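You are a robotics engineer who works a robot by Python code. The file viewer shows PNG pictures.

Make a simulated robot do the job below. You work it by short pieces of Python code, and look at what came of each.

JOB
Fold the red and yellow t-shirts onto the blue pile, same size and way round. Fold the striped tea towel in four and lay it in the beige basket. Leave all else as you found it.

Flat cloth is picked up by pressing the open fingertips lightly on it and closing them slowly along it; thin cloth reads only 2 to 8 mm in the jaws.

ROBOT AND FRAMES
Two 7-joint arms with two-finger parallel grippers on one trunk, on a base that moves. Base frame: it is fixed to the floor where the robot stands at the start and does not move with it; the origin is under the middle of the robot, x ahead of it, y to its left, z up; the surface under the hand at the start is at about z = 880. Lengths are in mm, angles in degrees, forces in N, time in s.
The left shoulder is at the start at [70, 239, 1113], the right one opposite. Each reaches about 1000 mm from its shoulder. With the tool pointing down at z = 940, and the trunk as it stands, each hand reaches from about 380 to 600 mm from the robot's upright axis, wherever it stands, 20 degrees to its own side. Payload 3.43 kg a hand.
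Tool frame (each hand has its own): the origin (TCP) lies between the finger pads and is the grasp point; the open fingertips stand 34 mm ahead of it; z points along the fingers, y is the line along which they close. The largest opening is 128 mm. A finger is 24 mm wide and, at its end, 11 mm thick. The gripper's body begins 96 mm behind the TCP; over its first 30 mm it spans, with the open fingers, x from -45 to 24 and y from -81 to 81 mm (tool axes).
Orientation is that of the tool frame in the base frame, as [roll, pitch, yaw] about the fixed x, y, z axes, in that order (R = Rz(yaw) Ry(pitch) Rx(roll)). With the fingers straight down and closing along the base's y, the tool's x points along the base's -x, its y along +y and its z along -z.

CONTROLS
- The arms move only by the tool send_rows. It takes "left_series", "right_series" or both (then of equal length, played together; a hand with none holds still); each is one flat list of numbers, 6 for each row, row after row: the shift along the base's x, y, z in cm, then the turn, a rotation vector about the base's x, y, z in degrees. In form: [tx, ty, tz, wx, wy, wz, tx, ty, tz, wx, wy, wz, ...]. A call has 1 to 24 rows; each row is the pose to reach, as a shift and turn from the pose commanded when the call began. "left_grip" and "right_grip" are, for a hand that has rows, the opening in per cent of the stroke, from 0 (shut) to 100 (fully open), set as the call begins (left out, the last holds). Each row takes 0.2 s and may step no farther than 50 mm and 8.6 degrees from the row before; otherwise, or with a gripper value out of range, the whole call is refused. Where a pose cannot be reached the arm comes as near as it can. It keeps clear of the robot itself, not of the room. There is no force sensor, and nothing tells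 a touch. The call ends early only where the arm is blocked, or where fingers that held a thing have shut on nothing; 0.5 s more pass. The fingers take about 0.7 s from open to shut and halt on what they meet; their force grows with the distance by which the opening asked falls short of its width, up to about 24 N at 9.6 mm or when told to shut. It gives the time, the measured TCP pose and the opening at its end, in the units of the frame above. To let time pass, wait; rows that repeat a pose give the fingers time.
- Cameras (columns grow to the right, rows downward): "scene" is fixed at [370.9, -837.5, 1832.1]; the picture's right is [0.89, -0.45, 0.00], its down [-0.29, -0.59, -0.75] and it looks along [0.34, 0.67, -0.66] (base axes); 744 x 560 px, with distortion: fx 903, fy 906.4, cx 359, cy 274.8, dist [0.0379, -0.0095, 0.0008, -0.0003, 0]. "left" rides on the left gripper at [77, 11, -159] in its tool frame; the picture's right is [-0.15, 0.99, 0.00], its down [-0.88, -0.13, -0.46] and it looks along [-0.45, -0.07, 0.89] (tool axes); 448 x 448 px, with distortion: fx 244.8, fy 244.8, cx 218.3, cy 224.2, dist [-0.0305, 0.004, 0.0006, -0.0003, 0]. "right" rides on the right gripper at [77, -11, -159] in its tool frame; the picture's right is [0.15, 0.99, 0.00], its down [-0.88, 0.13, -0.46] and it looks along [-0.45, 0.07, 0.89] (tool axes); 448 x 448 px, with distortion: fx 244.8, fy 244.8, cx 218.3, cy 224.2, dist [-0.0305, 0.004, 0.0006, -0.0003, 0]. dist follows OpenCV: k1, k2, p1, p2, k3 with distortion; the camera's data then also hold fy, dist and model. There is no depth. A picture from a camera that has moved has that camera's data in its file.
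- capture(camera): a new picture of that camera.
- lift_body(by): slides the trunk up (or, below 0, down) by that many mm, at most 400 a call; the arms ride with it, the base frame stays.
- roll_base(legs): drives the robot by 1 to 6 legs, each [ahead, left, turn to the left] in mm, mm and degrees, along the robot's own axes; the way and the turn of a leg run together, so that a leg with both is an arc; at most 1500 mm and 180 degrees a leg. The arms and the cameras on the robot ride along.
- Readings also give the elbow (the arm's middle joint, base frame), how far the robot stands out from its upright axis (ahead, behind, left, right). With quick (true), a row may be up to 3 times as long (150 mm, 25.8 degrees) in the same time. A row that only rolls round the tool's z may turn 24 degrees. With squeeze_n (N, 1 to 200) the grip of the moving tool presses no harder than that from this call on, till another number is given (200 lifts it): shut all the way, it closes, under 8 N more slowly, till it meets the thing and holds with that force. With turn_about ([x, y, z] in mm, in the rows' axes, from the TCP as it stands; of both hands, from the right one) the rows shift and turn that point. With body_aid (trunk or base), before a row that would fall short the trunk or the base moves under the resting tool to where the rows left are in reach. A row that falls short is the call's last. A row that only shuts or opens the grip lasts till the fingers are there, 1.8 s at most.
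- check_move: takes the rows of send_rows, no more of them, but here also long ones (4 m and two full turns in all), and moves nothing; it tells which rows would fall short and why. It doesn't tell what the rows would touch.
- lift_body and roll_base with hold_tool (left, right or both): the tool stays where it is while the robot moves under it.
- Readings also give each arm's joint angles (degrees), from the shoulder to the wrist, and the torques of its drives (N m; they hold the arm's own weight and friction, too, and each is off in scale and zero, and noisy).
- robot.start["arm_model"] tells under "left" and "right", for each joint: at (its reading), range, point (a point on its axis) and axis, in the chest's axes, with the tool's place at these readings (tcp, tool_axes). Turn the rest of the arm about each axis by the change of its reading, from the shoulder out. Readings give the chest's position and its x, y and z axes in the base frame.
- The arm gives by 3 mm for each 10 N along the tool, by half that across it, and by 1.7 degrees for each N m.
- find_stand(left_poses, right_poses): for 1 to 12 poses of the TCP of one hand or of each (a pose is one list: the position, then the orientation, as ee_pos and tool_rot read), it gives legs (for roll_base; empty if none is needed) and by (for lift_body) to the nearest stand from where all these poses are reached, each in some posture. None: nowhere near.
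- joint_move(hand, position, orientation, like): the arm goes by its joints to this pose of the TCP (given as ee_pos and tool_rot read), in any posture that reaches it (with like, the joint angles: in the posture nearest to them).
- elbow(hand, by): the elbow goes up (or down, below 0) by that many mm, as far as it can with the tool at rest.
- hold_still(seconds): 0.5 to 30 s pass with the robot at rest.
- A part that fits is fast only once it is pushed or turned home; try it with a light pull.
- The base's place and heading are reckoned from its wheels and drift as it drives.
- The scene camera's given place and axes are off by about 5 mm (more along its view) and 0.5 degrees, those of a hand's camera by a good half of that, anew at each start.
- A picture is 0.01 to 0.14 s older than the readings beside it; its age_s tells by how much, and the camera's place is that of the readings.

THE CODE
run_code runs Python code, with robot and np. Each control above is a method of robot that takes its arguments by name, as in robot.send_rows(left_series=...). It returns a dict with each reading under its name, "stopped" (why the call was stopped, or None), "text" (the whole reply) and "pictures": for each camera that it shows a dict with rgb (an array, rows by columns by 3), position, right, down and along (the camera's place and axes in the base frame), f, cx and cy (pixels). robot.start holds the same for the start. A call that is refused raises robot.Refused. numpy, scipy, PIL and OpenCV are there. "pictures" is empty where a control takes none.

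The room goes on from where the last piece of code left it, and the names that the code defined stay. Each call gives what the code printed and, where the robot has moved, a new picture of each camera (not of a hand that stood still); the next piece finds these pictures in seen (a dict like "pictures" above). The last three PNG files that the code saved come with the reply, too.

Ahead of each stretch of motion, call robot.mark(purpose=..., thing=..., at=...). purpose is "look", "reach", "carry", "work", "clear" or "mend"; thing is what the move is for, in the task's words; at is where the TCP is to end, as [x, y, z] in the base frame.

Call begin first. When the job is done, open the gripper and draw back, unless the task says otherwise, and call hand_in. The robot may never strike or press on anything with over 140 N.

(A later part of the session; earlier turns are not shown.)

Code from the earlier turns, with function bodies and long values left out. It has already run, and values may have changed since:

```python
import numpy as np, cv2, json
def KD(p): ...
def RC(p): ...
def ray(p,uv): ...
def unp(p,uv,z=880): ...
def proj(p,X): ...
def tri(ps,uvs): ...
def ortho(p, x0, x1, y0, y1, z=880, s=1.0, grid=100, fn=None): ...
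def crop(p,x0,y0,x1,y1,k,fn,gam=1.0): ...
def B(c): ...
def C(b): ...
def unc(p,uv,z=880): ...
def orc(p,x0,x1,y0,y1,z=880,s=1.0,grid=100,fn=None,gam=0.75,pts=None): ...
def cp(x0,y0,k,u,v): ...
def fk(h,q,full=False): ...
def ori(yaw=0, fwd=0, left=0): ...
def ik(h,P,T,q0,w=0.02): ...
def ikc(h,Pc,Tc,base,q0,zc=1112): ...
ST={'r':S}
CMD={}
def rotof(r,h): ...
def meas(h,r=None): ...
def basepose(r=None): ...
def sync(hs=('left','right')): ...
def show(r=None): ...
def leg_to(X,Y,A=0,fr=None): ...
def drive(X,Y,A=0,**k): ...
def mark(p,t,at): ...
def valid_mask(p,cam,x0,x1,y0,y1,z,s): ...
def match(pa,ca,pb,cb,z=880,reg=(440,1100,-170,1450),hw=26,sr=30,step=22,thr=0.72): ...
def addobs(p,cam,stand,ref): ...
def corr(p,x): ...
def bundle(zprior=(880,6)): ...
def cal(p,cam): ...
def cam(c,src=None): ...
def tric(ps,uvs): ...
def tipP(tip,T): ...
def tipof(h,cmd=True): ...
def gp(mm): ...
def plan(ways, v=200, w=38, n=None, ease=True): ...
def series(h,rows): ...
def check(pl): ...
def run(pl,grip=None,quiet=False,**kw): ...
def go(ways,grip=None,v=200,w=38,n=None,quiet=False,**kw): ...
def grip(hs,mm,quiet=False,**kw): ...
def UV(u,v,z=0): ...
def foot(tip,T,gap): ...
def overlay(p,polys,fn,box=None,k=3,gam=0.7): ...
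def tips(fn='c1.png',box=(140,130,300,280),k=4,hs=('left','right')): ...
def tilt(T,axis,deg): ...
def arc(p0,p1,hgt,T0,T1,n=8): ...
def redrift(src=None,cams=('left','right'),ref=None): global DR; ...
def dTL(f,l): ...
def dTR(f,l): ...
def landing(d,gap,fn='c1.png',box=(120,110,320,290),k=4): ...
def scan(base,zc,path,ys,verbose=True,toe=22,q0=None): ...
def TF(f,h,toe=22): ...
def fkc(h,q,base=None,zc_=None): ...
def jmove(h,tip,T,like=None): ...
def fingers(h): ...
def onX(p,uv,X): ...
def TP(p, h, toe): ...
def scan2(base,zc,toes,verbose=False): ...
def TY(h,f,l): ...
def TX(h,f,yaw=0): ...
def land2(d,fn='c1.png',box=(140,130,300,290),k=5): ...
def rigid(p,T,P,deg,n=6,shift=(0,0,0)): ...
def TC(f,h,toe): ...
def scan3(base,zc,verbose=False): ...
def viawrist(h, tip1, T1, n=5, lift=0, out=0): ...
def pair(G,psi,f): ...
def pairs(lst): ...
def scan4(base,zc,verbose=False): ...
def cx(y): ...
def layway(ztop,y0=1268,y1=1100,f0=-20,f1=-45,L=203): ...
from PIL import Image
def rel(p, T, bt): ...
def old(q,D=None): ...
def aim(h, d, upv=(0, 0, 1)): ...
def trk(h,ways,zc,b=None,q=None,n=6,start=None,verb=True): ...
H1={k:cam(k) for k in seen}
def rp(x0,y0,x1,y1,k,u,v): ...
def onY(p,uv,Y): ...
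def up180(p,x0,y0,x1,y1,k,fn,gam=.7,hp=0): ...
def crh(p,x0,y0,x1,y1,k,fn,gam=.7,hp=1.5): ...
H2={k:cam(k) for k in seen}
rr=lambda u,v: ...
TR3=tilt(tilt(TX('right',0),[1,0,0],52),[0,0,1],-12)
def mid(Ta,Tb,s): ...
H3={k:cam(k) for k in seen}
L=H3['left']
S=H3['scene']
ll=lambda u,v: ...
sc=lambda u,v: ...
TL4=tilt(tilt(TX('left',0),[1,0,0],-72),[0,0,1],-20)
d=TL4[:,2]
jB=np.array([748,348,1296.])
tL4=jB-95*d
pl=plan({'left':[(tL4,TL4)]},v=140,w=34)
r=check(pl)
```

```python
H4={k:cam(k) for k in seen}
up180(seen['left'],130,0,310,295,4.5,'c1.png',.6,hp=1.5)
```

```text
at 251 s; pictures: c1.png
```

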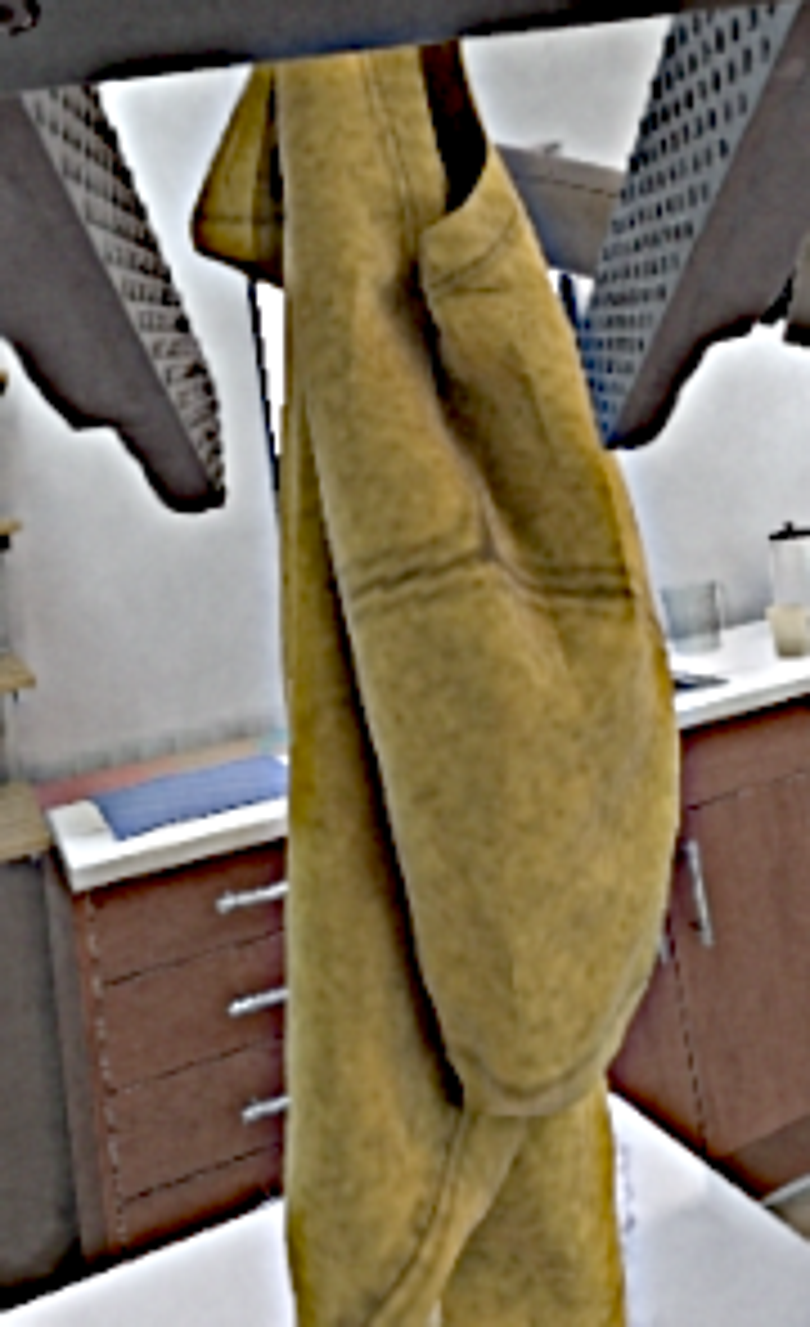

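```python
L4=H4['left']; l4=lambda u,v:rp(130,0,310,295,4.5,u,v)
for n,a,b in [('jn',(212,425),(488,553)),('hps',(215,187),(432,295)),('ridge',(300,460),(615,592)),('left',(152,450),(420,570)),('collar',(200,140),(420,235))]:
    X,e=tric([L,L4],[ll(*a),l4(*b)]); print(n,X,e,'tool',(TL4.T@(X-tipof('left'))).round(0))
o=C(L4['position'])
for n,b in [('leftedge',(345,595)),('right',(645,595))]:
    dd=C(ray(L4,l4(*b)))[0]
    print(n,[(TL4.T@(o+dd*s-tipof('left'))).round(0) for s in (270,290,310,330)])
```

```text
jn [ 731.1  368.7 1294.1] [array([-0. ,  0.2]), array([-0. , -0.2])] tool [  6. -23.  83.]
hps [ 728.3  352.5 1365.6] [array([-0.1, -0.4]), array([-0.1,  0.5])] tool [-67. -20.  76.]
ridge [ 701.4  377.7 1279.5] [array([-0. ,  0.2]), array([-0. , -0.2])] tool [ 19. -54.  89.]
left [ 750.9  369.7 1291.6] [array([-0. ,  1.1]), array([ 0. , -1.5])] tool [11. -5. 76.]
collar [ 730.2  354.2 1381.6] [array([0. , 0.2]), array([ 0. , -0.3])] tool [-81. -19.  69.]
leftedge [array([12., 14., 77.]), array([ 8., 15., 97.]), array([  3.,  15., 118.]), array([ -2.,  16., 138.])]
right [array([ 23., -59.,  78.]), array([ 19., -64.,  98.]), array([ 15., -68., 118.]), array([ 11., -73., 138.])]
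at 251 s; pictures: none, as the robot has not moved
```

```python
t0=tipof('left'); tL5=t0+TL4@np.array([5,-23,108.]); print(tL5.round(0))
pl=plan({'left':[(t0+TL4@np.array([4,-21,55.]),TL4),(tL5,TL4)]},v=100); r=check(pl)
mark('reach','yellow t-shirt other shoulder',tipP(tL5,TL4))
if 'every row' in r['text']:
    run(pl,grip=92); q1=robot.capture(camera='left')['pictures']['left']; grip(['left'],0,squeeze_n=16)
    up180(q1,110,40,330,295,4,'c1.png',.6,hp=1.5)
```

```text
[ 723.  346. 1287.]
every row is in reach
t 253.3 stopped None base [ 95.6 288.7  -0.7] chest z 1398.0
  left [ 733.3  375.9 1298.2] zdir [-0.32 -0.89 -0.31] ydir [ 0.94 -0.34 -0.  ] gap 92.3 q [75, 38, -66, 78, 144, -78, -74] err [-0.4 -0.2  0.5]
  right [ 719.   268.5 1541.6] zdir [ 0.16  0.77 -0.62] ydir [-0.98  0.2  -0.  ] gap 3.6 q [116, 34, -84, 90, 129, -60, -20] err [-0.4 -0.3  0.7]
t 257.2 stopped None base [ 95.6 288.7  -0.7] chest z 1398.0
  left [ 733.4  376.3 1298. ] zdir [-0.32 -0.9  -0.3 ] ydir [ 0.94 -0.34  0.  ] gap 4.0 q [75, 38, -66, 78, 144, -78, -74] err [-0.3  0.2  0.3]
  right [ 718.9  268.7 1541.7] zdir [ 0.16  0.77 -0.62] ydir [-0.98  0.2  -0.  ] gap 3.6 q [116, 34, -84, 90, 129, -60, -20] err [-0.5 -0.1  0.8]
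at 257 s; pictures: scene, left, c1.png
```

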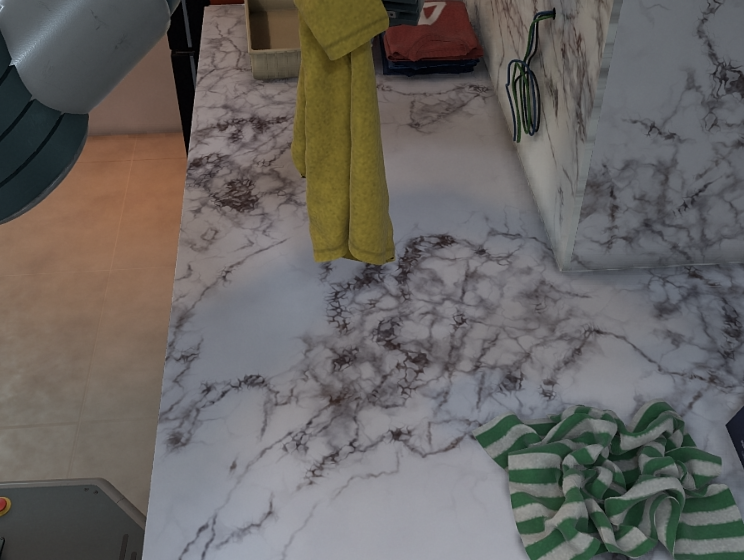

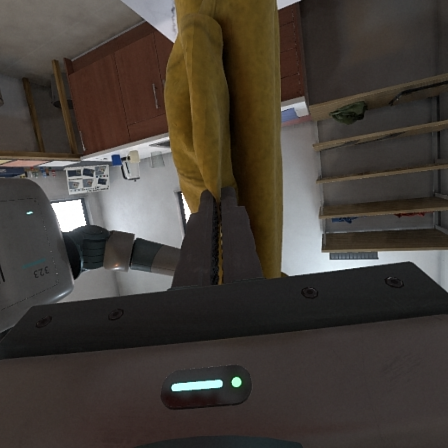

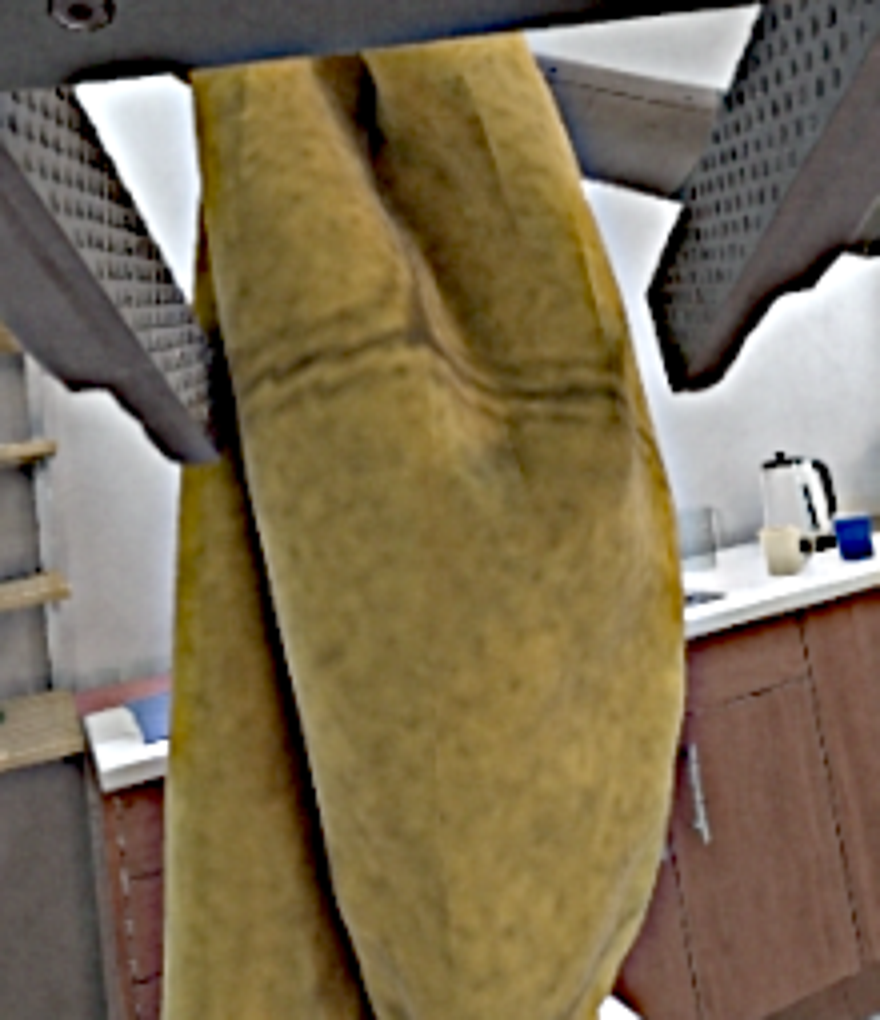

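```python
c0=(tipof('left')+tipof('right'))/2; c1=np.array([750,289,1420.])
W={'left':[],'right':[]}
for s in (.25,.5,.75,1):
    a=np.radians(78*(1-s)); c=c0+(c1-c0)*s; hw=118+4*s
    W['left'].append((c+[0,hw*np.cos(a),-hw*np.sin(a)],mid(TL4,TF(8,'left',18),s)))
    W['right'].append((c-[0,hw*np.cos(a),-hw*np.sin(a)],mid(TR3,TF(8,'right',18),s)))
for h in W: trk(h,W[h],1399)
pl=plan(W,v=130,w=30); r=check(pl)
mark('work','yellow t-shirt: spread it by the shoulders',tipP(*W['left'][-1]))
if 'every row' in r['text']: run(pl,grip=0,squeeze_n=200)
```

```text
left [ 730.  375. 1306.] [ 83.  41. -70.  82. 135. -77. -64.] 0.0 0.0 elbow [ 515.  782. 1370.]
left [ 737.  398. 1336.] [ 93.  42. -75.  86. 126. -79. -53.] 0.0 0.0 elbow [ 510.  788. 1426.]
left [ 743.  411. 1376.] [103.  40. -79.  87. 118. -84. -43.] 0.0 0.0 elbow [ 511.  774. 1486.]
left [ 750.  411. 1420.] [112.  34. -83.  85. 112. -91. -34.] 0.0 0.0 elbow [ 515.  736. 1547.]
right [ 730.  250. 1509.] [117.  34. -86.  86. 129. -70. -26.] 0.0 0.0 elbow [ 489. -170. 1574.]
right [ 737.  211. 1487.] [119.  34. -88.  83. 127. -77. -32.] 0.0 0.0 elbow [ 486. -170. 1580.]
right [ 743.  183. 1456.] [119.  34. -91.  83. 123. -82. -36.] 0.0 0.0 elbow [ 488. -166. 1582.]
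right [ 750.  167. 1420.] [119.  32. -94.  84. 118. -85. -38.] 0.0 0.0 elbow [ 494. -156. 1582.]
every row is in reach
t 260.7 stopped None base [ 95.6 288.7  -0.7] chest z 1398.7
  left [ 744.7  421.6 1452.7] zdir [ 0.13 -0.31 -0.94] ydir [0.99 0.   0.14] gap 3.9 q [113, 35, -84, 86, 112, -91, -34] err [-0.8  0.1  0.7]
  right [ 744.4  157.9 1453.1] zdir [ 0.13  0.31 -0.94] ydir [-0.99  0.   -0.14] gap 3.6 q [119, 32, -93, 84, 118, -85, -37] err [-1.1  1.4  1.1]
at 261 s; pictures: scene, right, left
```

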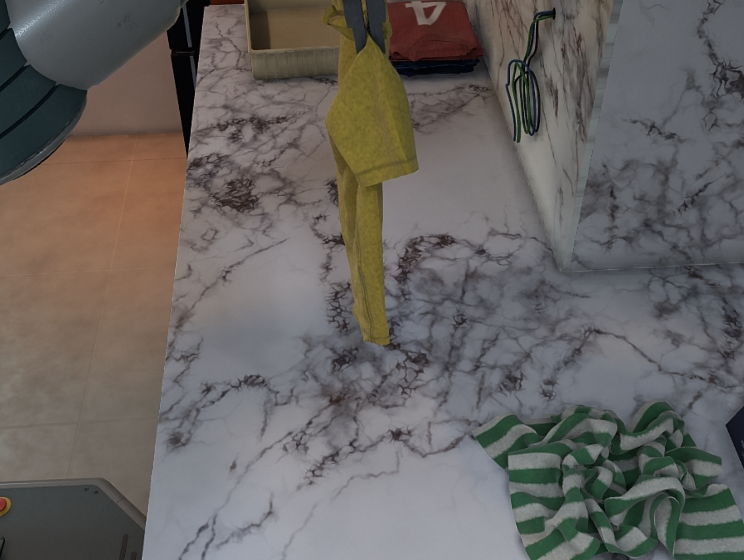

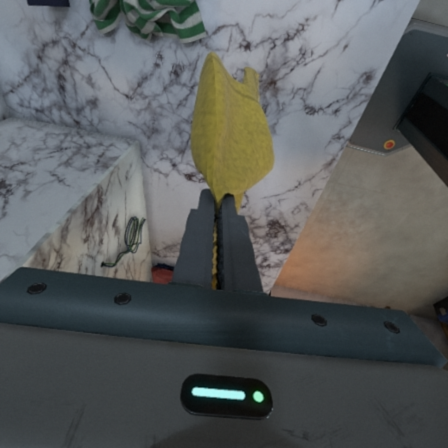

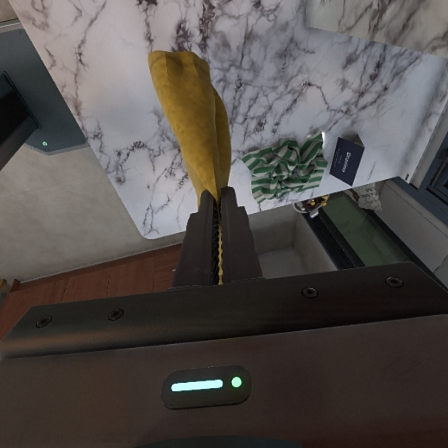

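```python
H5={k:cam(k) for k in seen}
crh(seen['scene'],305,0,435,130,8,'c1.png',hp=1.2)
crh(seen['scene'],305,100,435,360,4.5,'c2.png',hp=1.2)
S=H5['scene']
for Y in (130,150,170): print(onY(S,(385,346),Y).round(0),onY(S,(383,184),Y-30).round(0))
for Y in (250,290): print(onY(S,(324,22),Y).round(0))
```

```text
[ 762.  130. 1051.] [ 755.  100. 1312.]
[ 764.  150. 1031.] [ 756.  120. 1298.]
[ 766.  170. 1010.] [ 758.  140. 1283.]
[ 704.  250. 1412.]
[ 705.  290. 1392.]
at 261 s; pictures: c1.png, c2.png
```

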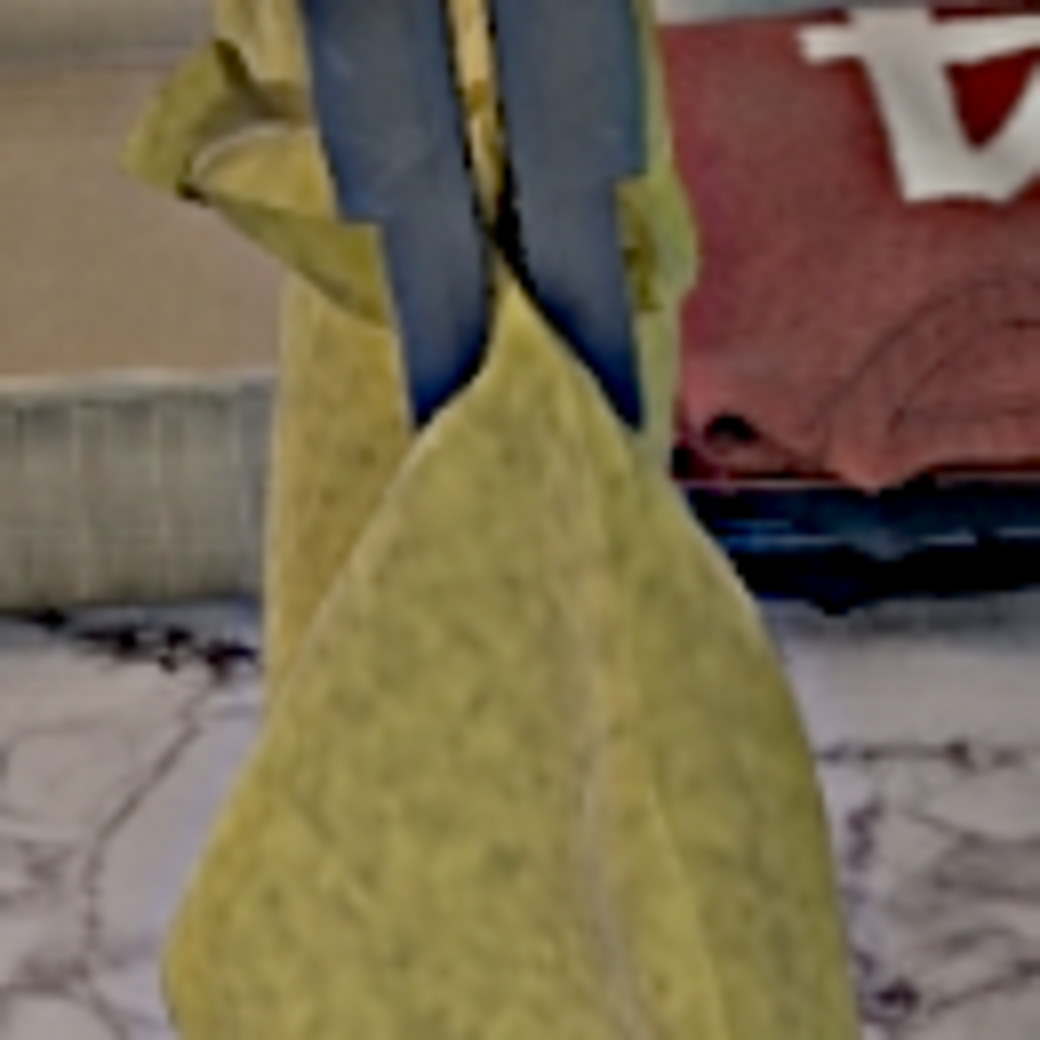

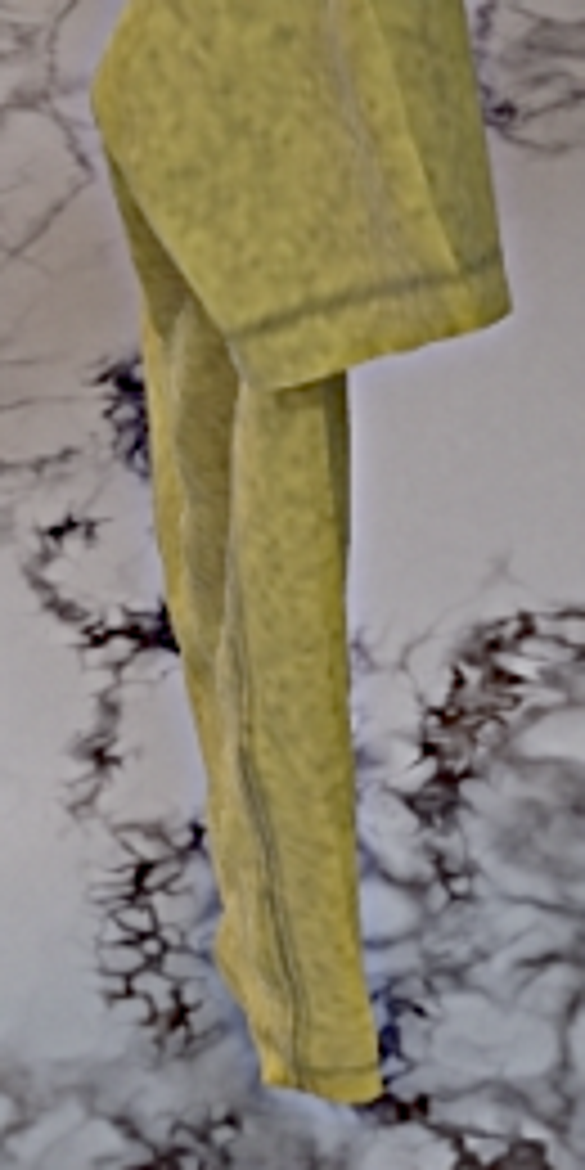

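```python
YC=650; bt=(115,YC,0)
lay=[((940,1310),16,126),((925,1268),18,126),((800,1150),25,126),((670,1030),32,126),((560,935),38,126),((515,899),42,126)]
def two(lst,yc,toe=18): return {h:[(np.array([x,yc+sg*w,z],float),TF(f,h,toe)) for (x,z),f,w in lst] for h,sg in(('left',1),('right',-1))}
W=two(lay,YC)
for h in W:
    trk(h,W[h],1399,b=bt,start=(tipof(h)+[19,361,0],CMD[h][1]))
T=TF(42,'left',18); tp=np.array([515,YC+126,899.])
print([ (tp+T@np.array([x,y,-130.])).round(0) for x in(-45,24) for y in(-81,81)], [f.round(1) for f in foot(tp,T,4)])
```

```text
left [ 940.  776. 1310.] [102.  23. -87.  58. 101. -79. -57.] 0.0 0.0 elbow [ 584. 1026. 1484.]
left [ 925.  776. 1268.] [ 99.  27. -89.  69.  98. -73. -51.] 0.0 0.0 elbow [ 576. 1058. 1462.]
left [ 800.  776. 1150.] [ 91.  42. -94. 108.  73. -60. -23.] 0.0 0.0 elbow [ 525. 1153. 1403.]
left [ 670.  776. 1030.] [ 73.  48. -98. 132.  35. -63.   1.] 0.0 0.0 elbow [ 481. 1188. 1305.]
left [560. 776. 935.] [  51.   49. -105.  139.   -1.  -71.   10.] 0.0 0.0 elbow [ 421. 1191. 1202.]
left [515. 776. 899.] [  42.   48. -108.  137.  -18.  -74.   13.] 0.0 0.0 elbow [ 385. 1187. 1161.]
right [ 940.  524. 1310.] [105.  23. -96.  58. 108. -75. -58.] 0.0 0.0 elbow [ 579.  275. 1505.]
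right [ 925.  524. 1268.] [103.  27. -98.  69. 104. -68. -52.] 0.0 0.0 elbow [ 571.  244. 1488.]
right [ 800.  524. 1150.] [  98.   41. -105.  108.   76.  -53.  -21.] 0.0 0.0 elbow [ 525.  152. 1443.]
right [ 670.  524. 1030.] [  80.   47. -107.  132.   34.  -60.    6.] 0.0 0.0 elbow [ 492.  117. 1336.]
right [560. 524. 935.] [  57.   48. -112.  139.   -2.  -71.   16.] 0.0 0.0 elbow [ 442.  116. 1223.]
right [515. 524. 899.] [  47.   47. -116.  137.  -18.  -75.   18.] 0.0 0.0 elbow [ 410.  121. 1177.]
[array([363., 773., 947.]), array([ 483.,  773., 1055.]), array([377., 839., 931.]), array([ 497.,  839., 1040.])] [array([[519. , 787.4, 897.6],
       [527.1, 787.4, 904.9],
       [522.2, 764.6, 910.5],
       [514. , 764.6, 903.1]]), array([[516. , 787.4, 894.9],
       [507.8, 787.4, 887.5],
       [502.9, 764.6, 893.1],
       [511. , 764.6, 900.4]])]
at 261 s; pictures: none, as the robot has not moved
```

```python
mark('carry','yellow t-shirt to the free part of the counter',(515,YC,920))
drive(*bt)
b=basepose(); YC=round(b[1]); W=two(lay,YC)
pl=plan(W,v=[170,120,170,170,150,90],w=30); r=check(pl); print(len(pl['left']))
```

```text
t 267.7 stopped stopped in leg 1: the robot was blocked (the scanner: something stands in an arm's way); the commanded pose is now the measured one base [101.7 420.5  -0.4] chest z 1398.7
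  left [ 750.4  559.6 1452.2] zdir [ 0.14 -0.3  -0.94] ydir [0.99 0.   0.14] gap 3.9 q [114, 34, -84, 86, 112, -91, -34] err [0. 0. 0.]
  right [ 751.9  296.6 1453.4] zdir [ 0.13  0.31 -0.94] ydir [-0.99 -0.   -0.14] gap 3.6 q [119, 32, -93, 84, 118, -86, -37] err [0. 0. 0.]
every row is in reach
29
at 268 s; pictures: scene, right, left
```

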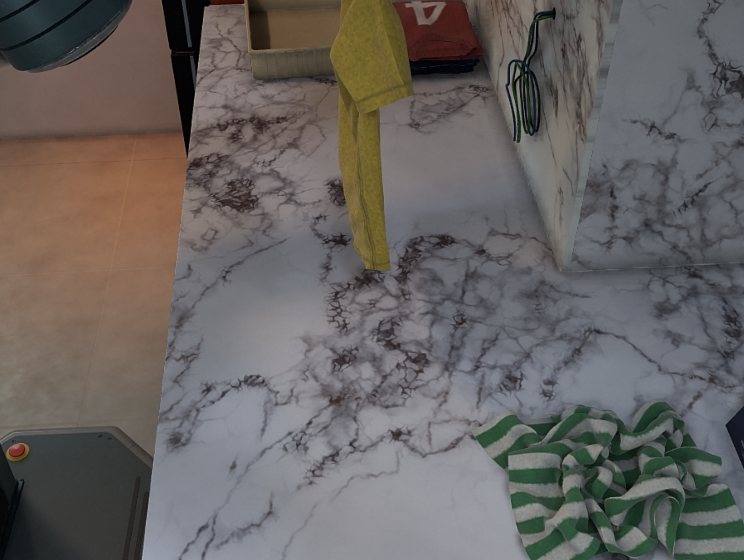

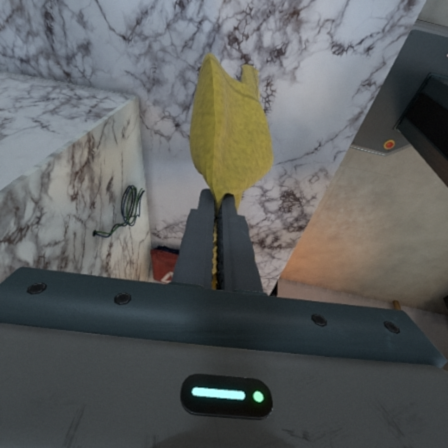

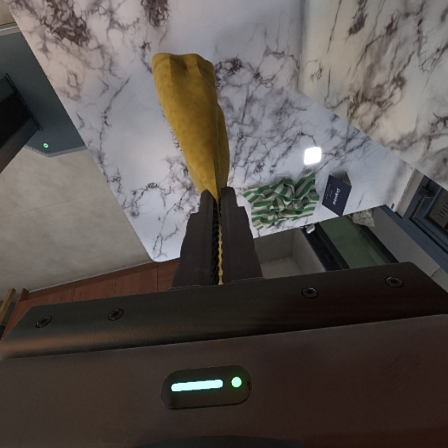

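```python
up180(H2['right'],0,0,448,300,2.5,'c1.png',.7)
up180(H1['right'],0,0,448,300,2.5,'c2.png',.7)
up180(H3['right'],0,0,448,300,2.5,'c3.png',.7)
print(C(ST['r']['left_elbow']),ST['r']['stands out'])
```

```text
[ 514.11905586  874.46383939 1551.        ] [710.0, 300.0, 530.0, 520.0]
at 268 s; pictures: c1.png, c2.png, c3.png
```

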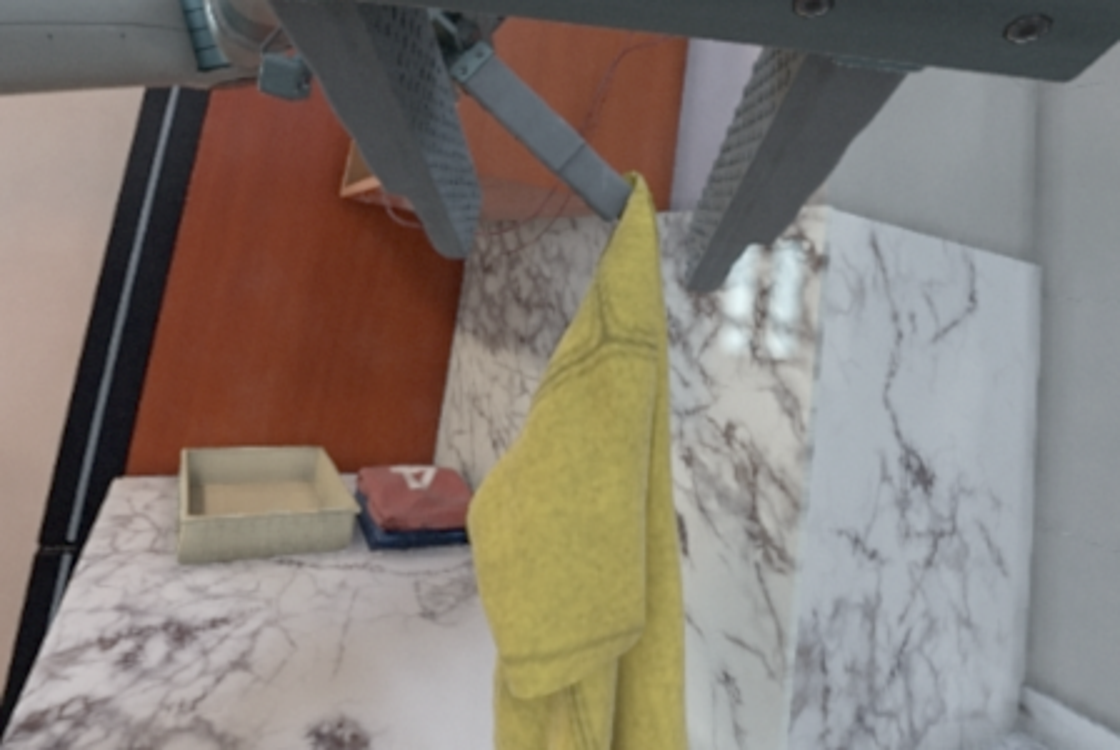

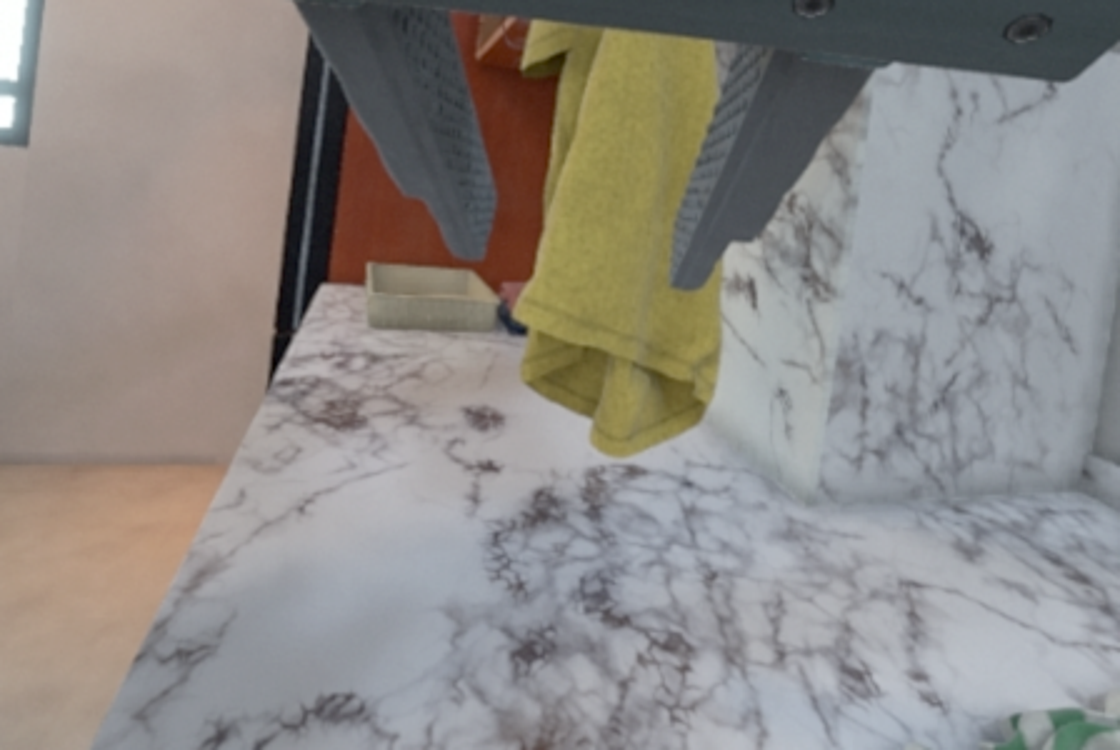

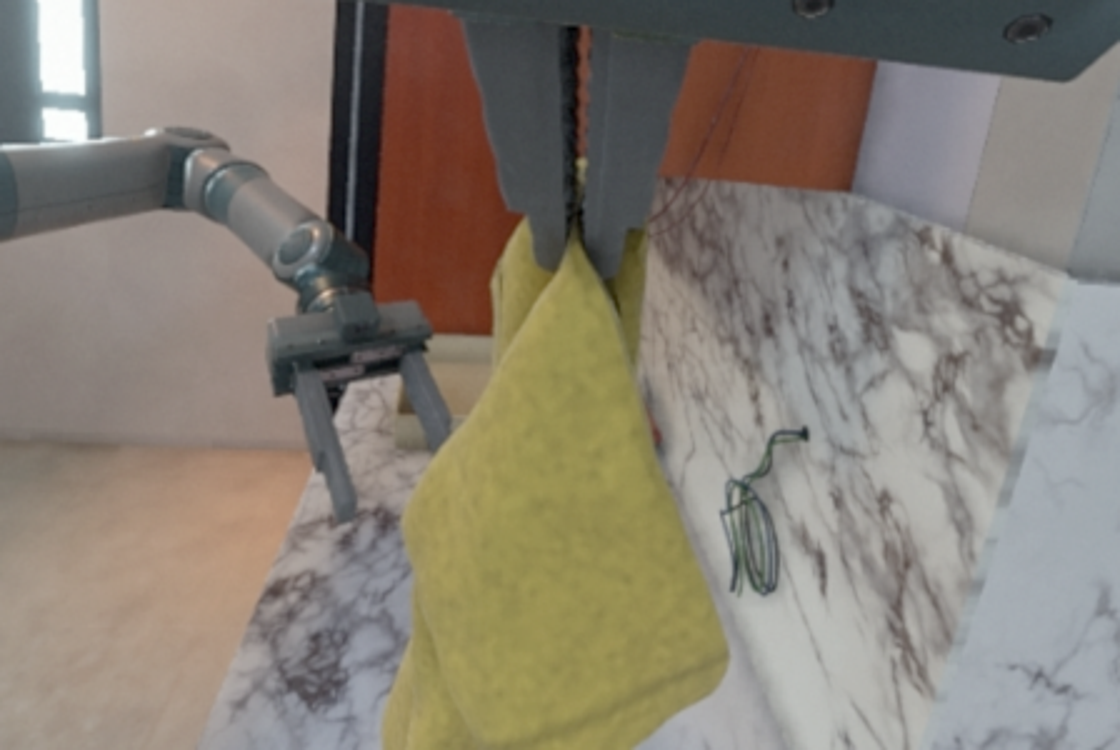

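```python
f=lambda u,v:rp(0,0,448,300,2.5,u,v)
print('back corner',onX(H3['right'],f(853,190),1066).round(0),onX(H2['right'],f(671,210),1066).round(0),tric([H3['right'],H2['right']],[f(853,190),f(671,210)]))
print('wall corner top',tric([H3['right'],H2['right']],[f(1068,275),f(828,205)]))
print('front far',tric([H1['right'],H2['right']],[f(476,58),f(340,195)]),onY(H2['right'],f(340,195),1440).round(0))
print('cupboard top edge',onX(H3['right'],f(877,62),1066).round(0))
```

```text
back corner [[1066.  679. 1488.]] [[1066.  682. 1481.]] (array([1080.3,  701.2, 1484.2]), [array([-0.1, -0. ]), array([0., 0.])])
wall corner top (array([1084. ,  442.7, 1481.4]), [array([-0.3, -0.1]), array([0.1, 0. ])])
front far (array([ 736.2, 1391.7, 1478.2]), [array([ 0.4, -0.1]), array([-0.5,  0.1])]) [ 740. 1440. 1481.]
cupboard top edge [[1066.  684. 1619.]]
at 268 s; pictures: none, as the robot has not moved
```

```python
YC=424
lay=[((765,1345),32,124),((830,1312),56,126),((935,1300),70,126),((922,1262),68,126),((800,1148),60,126),((670,1028),52,126),((560,934),45,126),((515,899),42,126)]
W=two(lay,YC,toe=14)
for h in W: trk(h,W[h],1399)
for p_,T in W['left']: print((p_+T@np.array([77,11,-193.])).round(0),(p_-270*T[:,2]).round(0))
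pl=plan(W,v=[150,170,170,110,170,170,150,90],w=34); r=check(pl); print(len(pl['left']))
```

```text
left [ 765.  548. 1345.] [109.  42. -88. 113.  83. -74. -20.] 0.0 0.0 elbow [ 497.  921. 1510.]
left [ 830.  550. 1312.] [ 99.  44. -91. 120.  45. -65.  -9.] 0.0 0.0 elbow [ 501.  934. 1449.]
left [ 935.  550. 1300.] [ 90.  40. -92. 106.  23. -53.  -8.] 0.0 0.0 elbow [ 524.  910. 1399.]
left [ 922.  550. 1262.] [ 87.  41. -92. 108.  21. -54.  -6.] 0.0 0.0 elbow [ 521.  913. 1381.]
left [ 800.  550. 1148.] [ 77.  45. -96. 125.  13. -65.   2.] 0.0 0.0 elbow [ 492.  940. 1326.]
left [ 670.  550. 1028.] [  63.   47. -102.  135.    1.  -74.    8.] 0.0 0.0 elbow [ 457.  948. 1251.]
left [560. 550. 934.] [  50.   46. -108.  138.  -11.  -79.   13.] 0.0 0.0 elbow [ 416.  944. 1186.]
left [515. 550. 899.] [  45.   45. -110.  137.  -15.  -80.   14.] 0.0 0.0 elbow [ 397.  941. 1163.]
right [ 765.  300. 1345.] [116.  40. -99. 112.  86. -67. -19.] 0.0 0.0 elbow [ 483.  -71. 1551.]
right [ 830.  298. 1312.] [ 106.   42. -101.  119.   45.  -60.   -3.] 0.0 0.0 elbow [ 497.  -84. 1488.]
right [ 935.  298. 1300.] [  96.   38. -100.  105.   22.  -51.   -1.] 0.0 0.0 elbow [ 525.  -60. 1433.]
right [ 922.  298. 1262.] [  93.   39. -101.  107.   20.  -52.    1.] 0.0 0.0 elbow [ 524.  -63. 1415.]
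right [ 800.  298. 1148.] [  84.   43. -104.  124.   13.  -64.    8.] 0.0 0.0 elbow [ 503.  -88. 1359.]
right [ 670.  298. 1028.] [  70.   43. -110.  135.    1.  -75.   15.] 0.0 0.0 elbow [ 478.  -93. 1278.]
right [560. 298. 934.] [  57.   42. -116.  137.  -10.  -80.   19.] 0.0 0.0 elbow [ 444.  -87. 1205.]
right [515. 298. 899.] [  52.   42. -118.  137.  -14.  -81.   20.] 0.0 0.0 elbow [ 426.  -83. 1178.]
[ 685.  669. 1494.] [ 626.  613. 1567.]
[ 696.  671. 1415.] [ 613.  615. 1458.]
[ 780.  671. 1368.] [ 689.  615. 1390.]
[ 770.  671. 1335.] [ 679.  615. 1360.]
[ 659.  671. 1242.] [ 573.  615. 1279.]
[ 544.  671. 1140.] [ 464.  615. 1189.]
[ 449.  671. 1061.] [ 375.  615. 1119.]
[ 410.  671. 1032.] [ 340.  615. 1094.]
every row is in reach
31
at 268 s; pictures: scene
```

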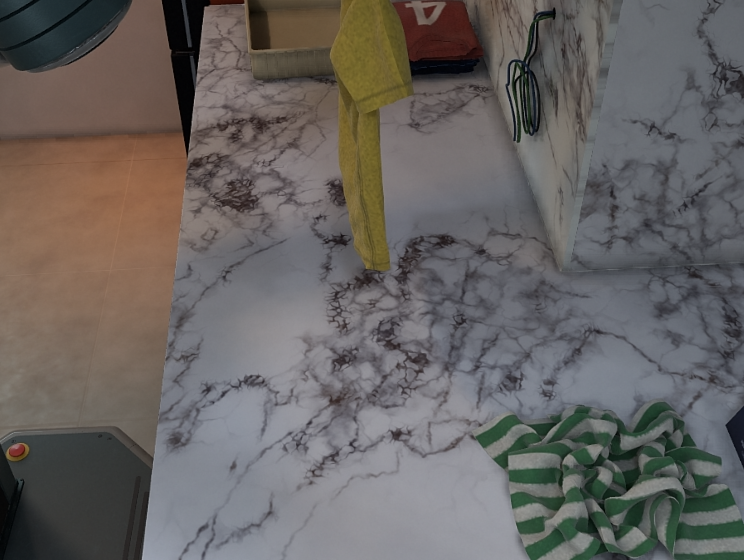

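```python
mark('work','yellow t-shirt: lay it flat, face down',(500,YC,920))
go({h:W[h][:3] for h in W},v=[150,170,150],w=34,quiet=True)
qa=robot.capture(camera='scene')['pictures']['scene']; crop(qa,330,0,620,400,2.5,'c1.png',.8)
go({h:W[h][3:] for h in W},v=[130,190,190,160,90],w=34)
```

```text
t 275.7 stopped None base [101.7 420.6  -0.4] chest z 1398.2
  left [493.7 559.1 923.7] zdir [ 0.65 -0.24 -0.72] ydir [0.74 0.   0.67] gap 3.7 q [47, 45, -112, 138, -15, -81, 16] err [0.7 0.9 0.2]
  right [493.6 290.  923.7] zdir [ 0.65  0.24 -0.72] ydir [-0.74  0.   -0.67] gap 3.5 q [54, 41, -120, 137, -14, -82, 22] err [0.7 0.2 0.2]
at 276 s; pictures: scene, right, left, c1.png
```

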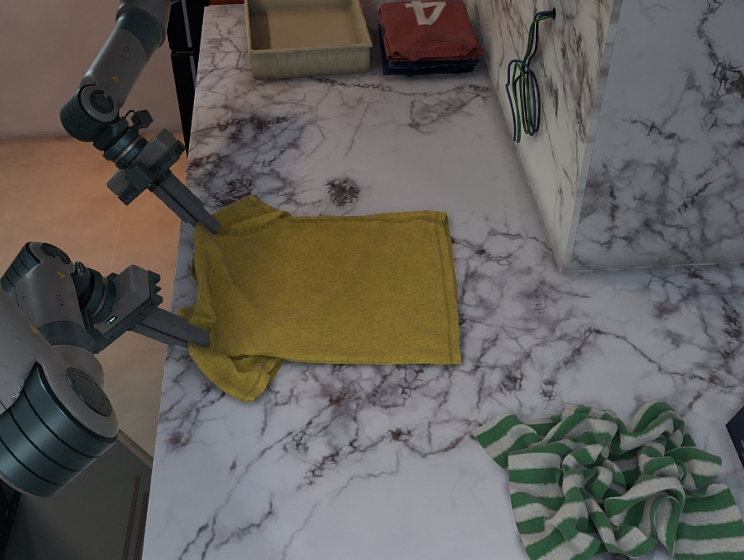

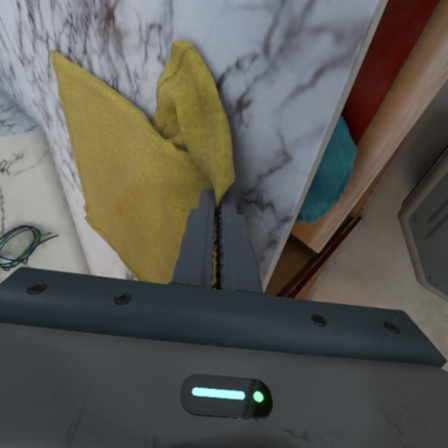

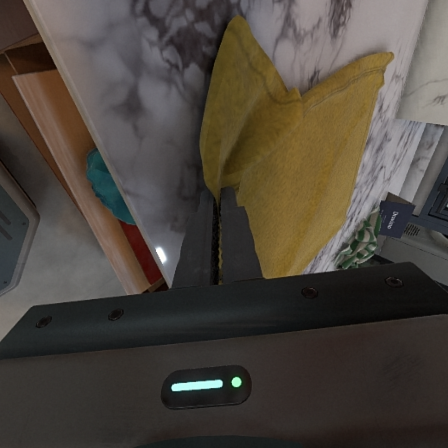

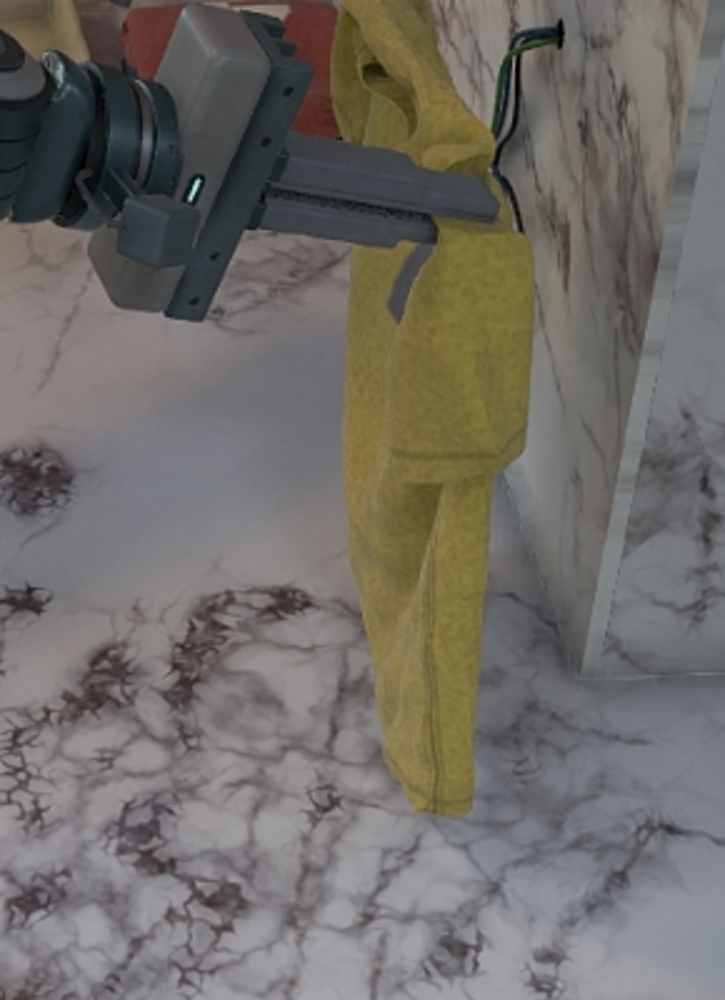

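```python
redrift()
orc(cam('scene'),420,980,130,720,z=883,s=2,fn='c1.png',gam=.7)
crh(seen['scene'],170,185,320,410,5.5,'c2.png',hp=1.2)
```

```text
n 152 extra drift [ 7.96 -6.    0.33] median [ 8.5 -1.3]
DR [  8.74 -24.27  -1.17]
at 276 s; pictures: c1.png, c2.png
```

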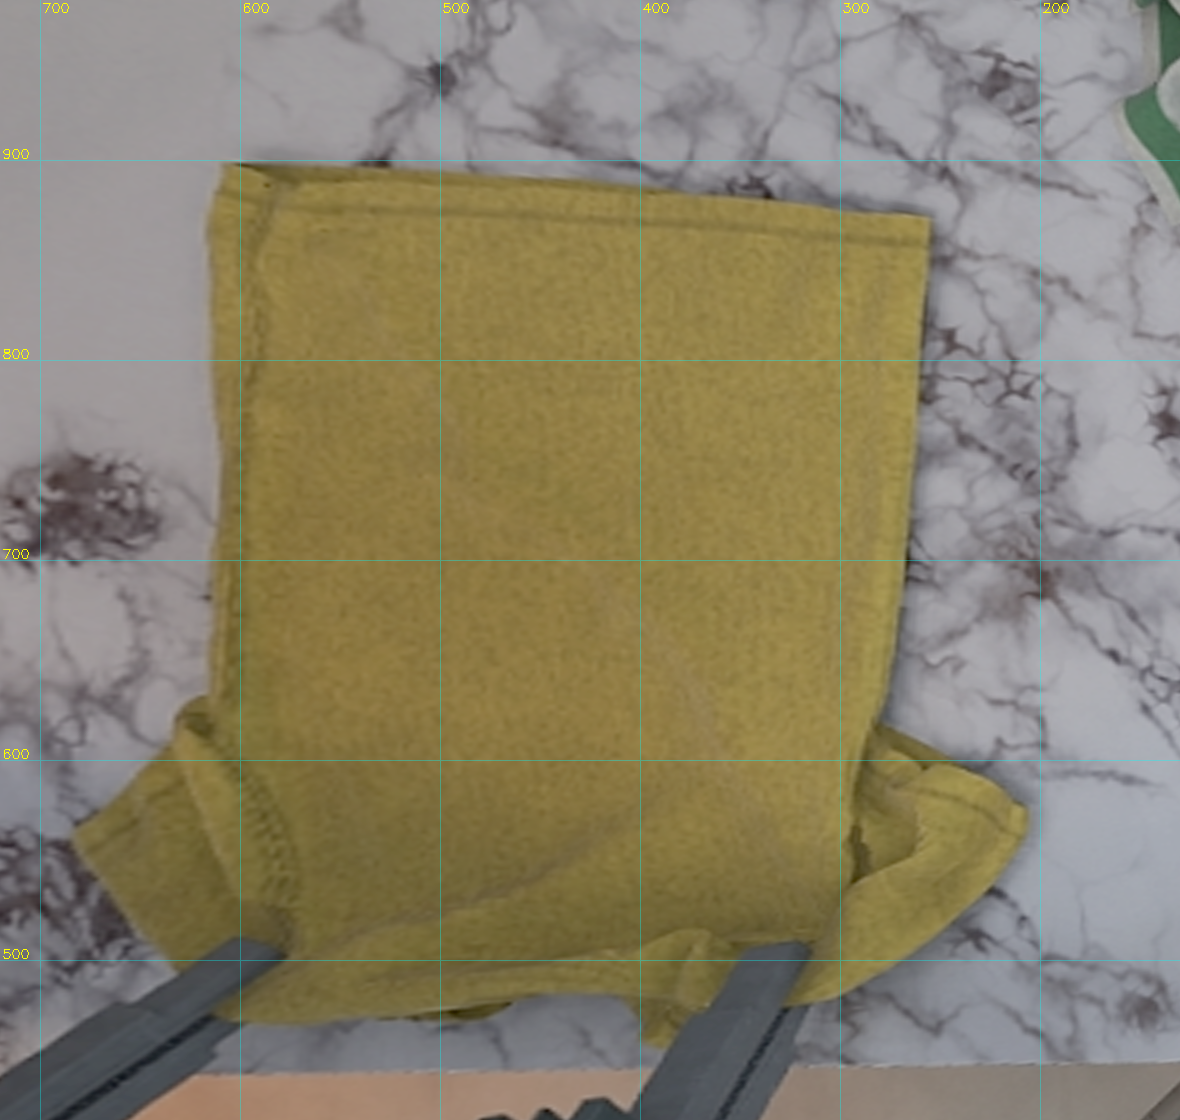

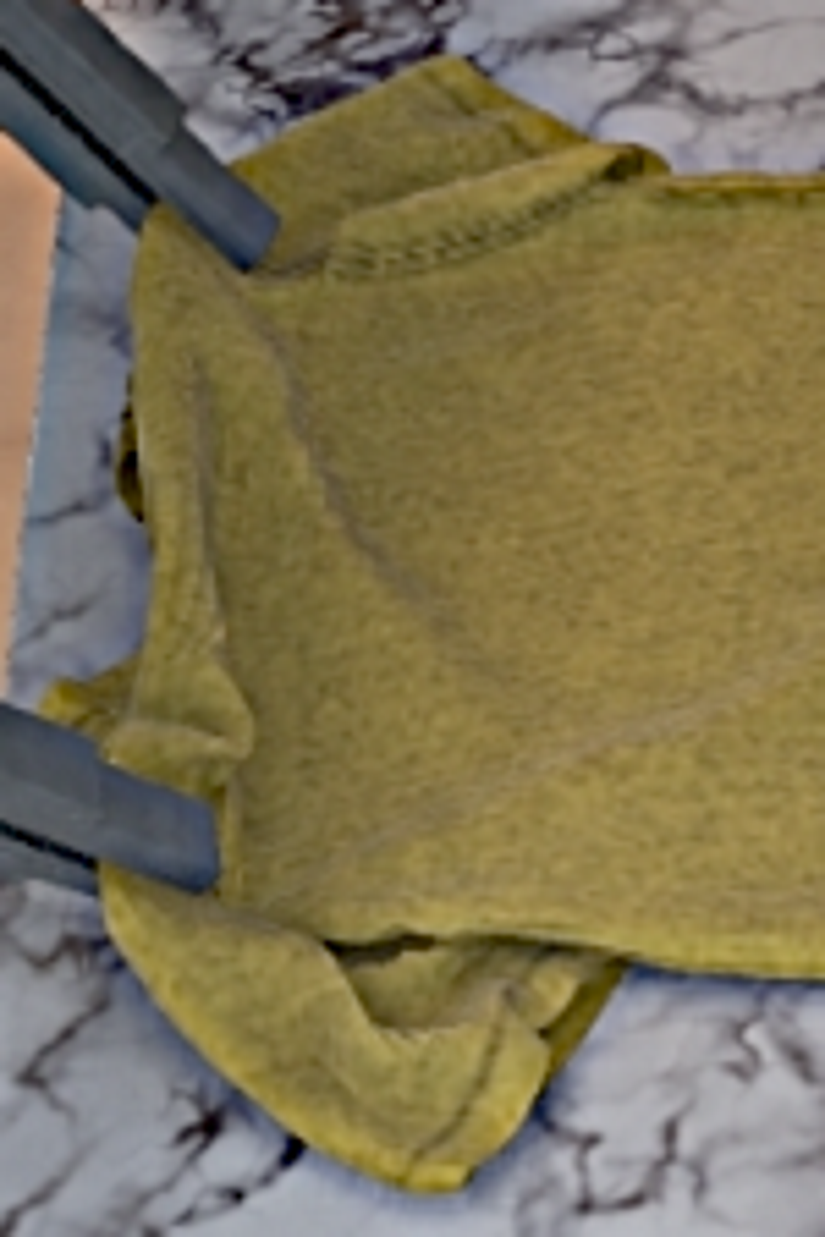

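```python
go({'left':[((517,570,898),TF(42,'left',14))],'right':[((510,287,898),TF(42,'right',14))]},v=50,grip=0,squeeze_n=10)
```

```text
t 277.2 stopped None base [101.7 420.5  -0.4] chest z 1398.1
  left [495.9 578.1 922.5] zdir [ 0.65 -0.24 -0.72] ydir [0.74 0.   0.67] gap 4.1 q [47, 48, -112, 138, -15, -77, 16] err [ 1.  -0.1 -0. ]
  right [488.6 280.4 922.7] zdir [ 0.65  0.25 -0.72] ydir [-0.74  0.   -0.67] gap 3.9 q [53, 43, -121, 138, -16, -80, 22] err [0.7 1.6 0.2]
at 277 s; pictures: scene, right, left
```

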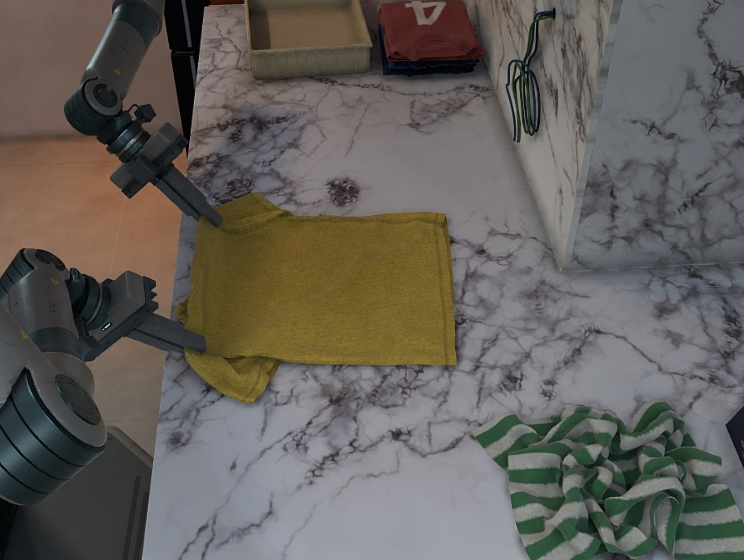

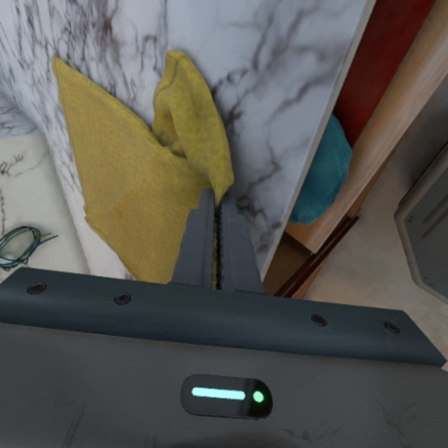

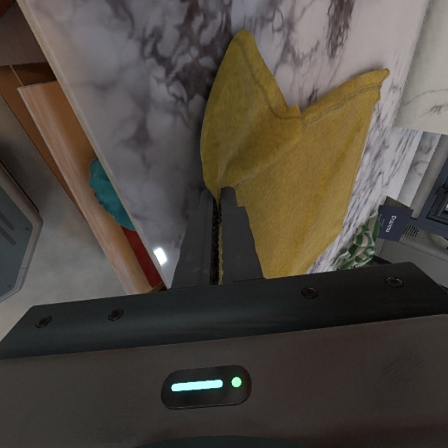

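```python
crh(seen['scene'],170,185,320,410,5.5,'c2.png',hp=1.2)
Image.fromarray(np.hstack([overlay(cam(h),[],None,(110,0,330,290),3,0.6) for h in ('left','right')])).save('c1.png')
```

```text
at 277 s; pictures: c2.png, c1.png
```

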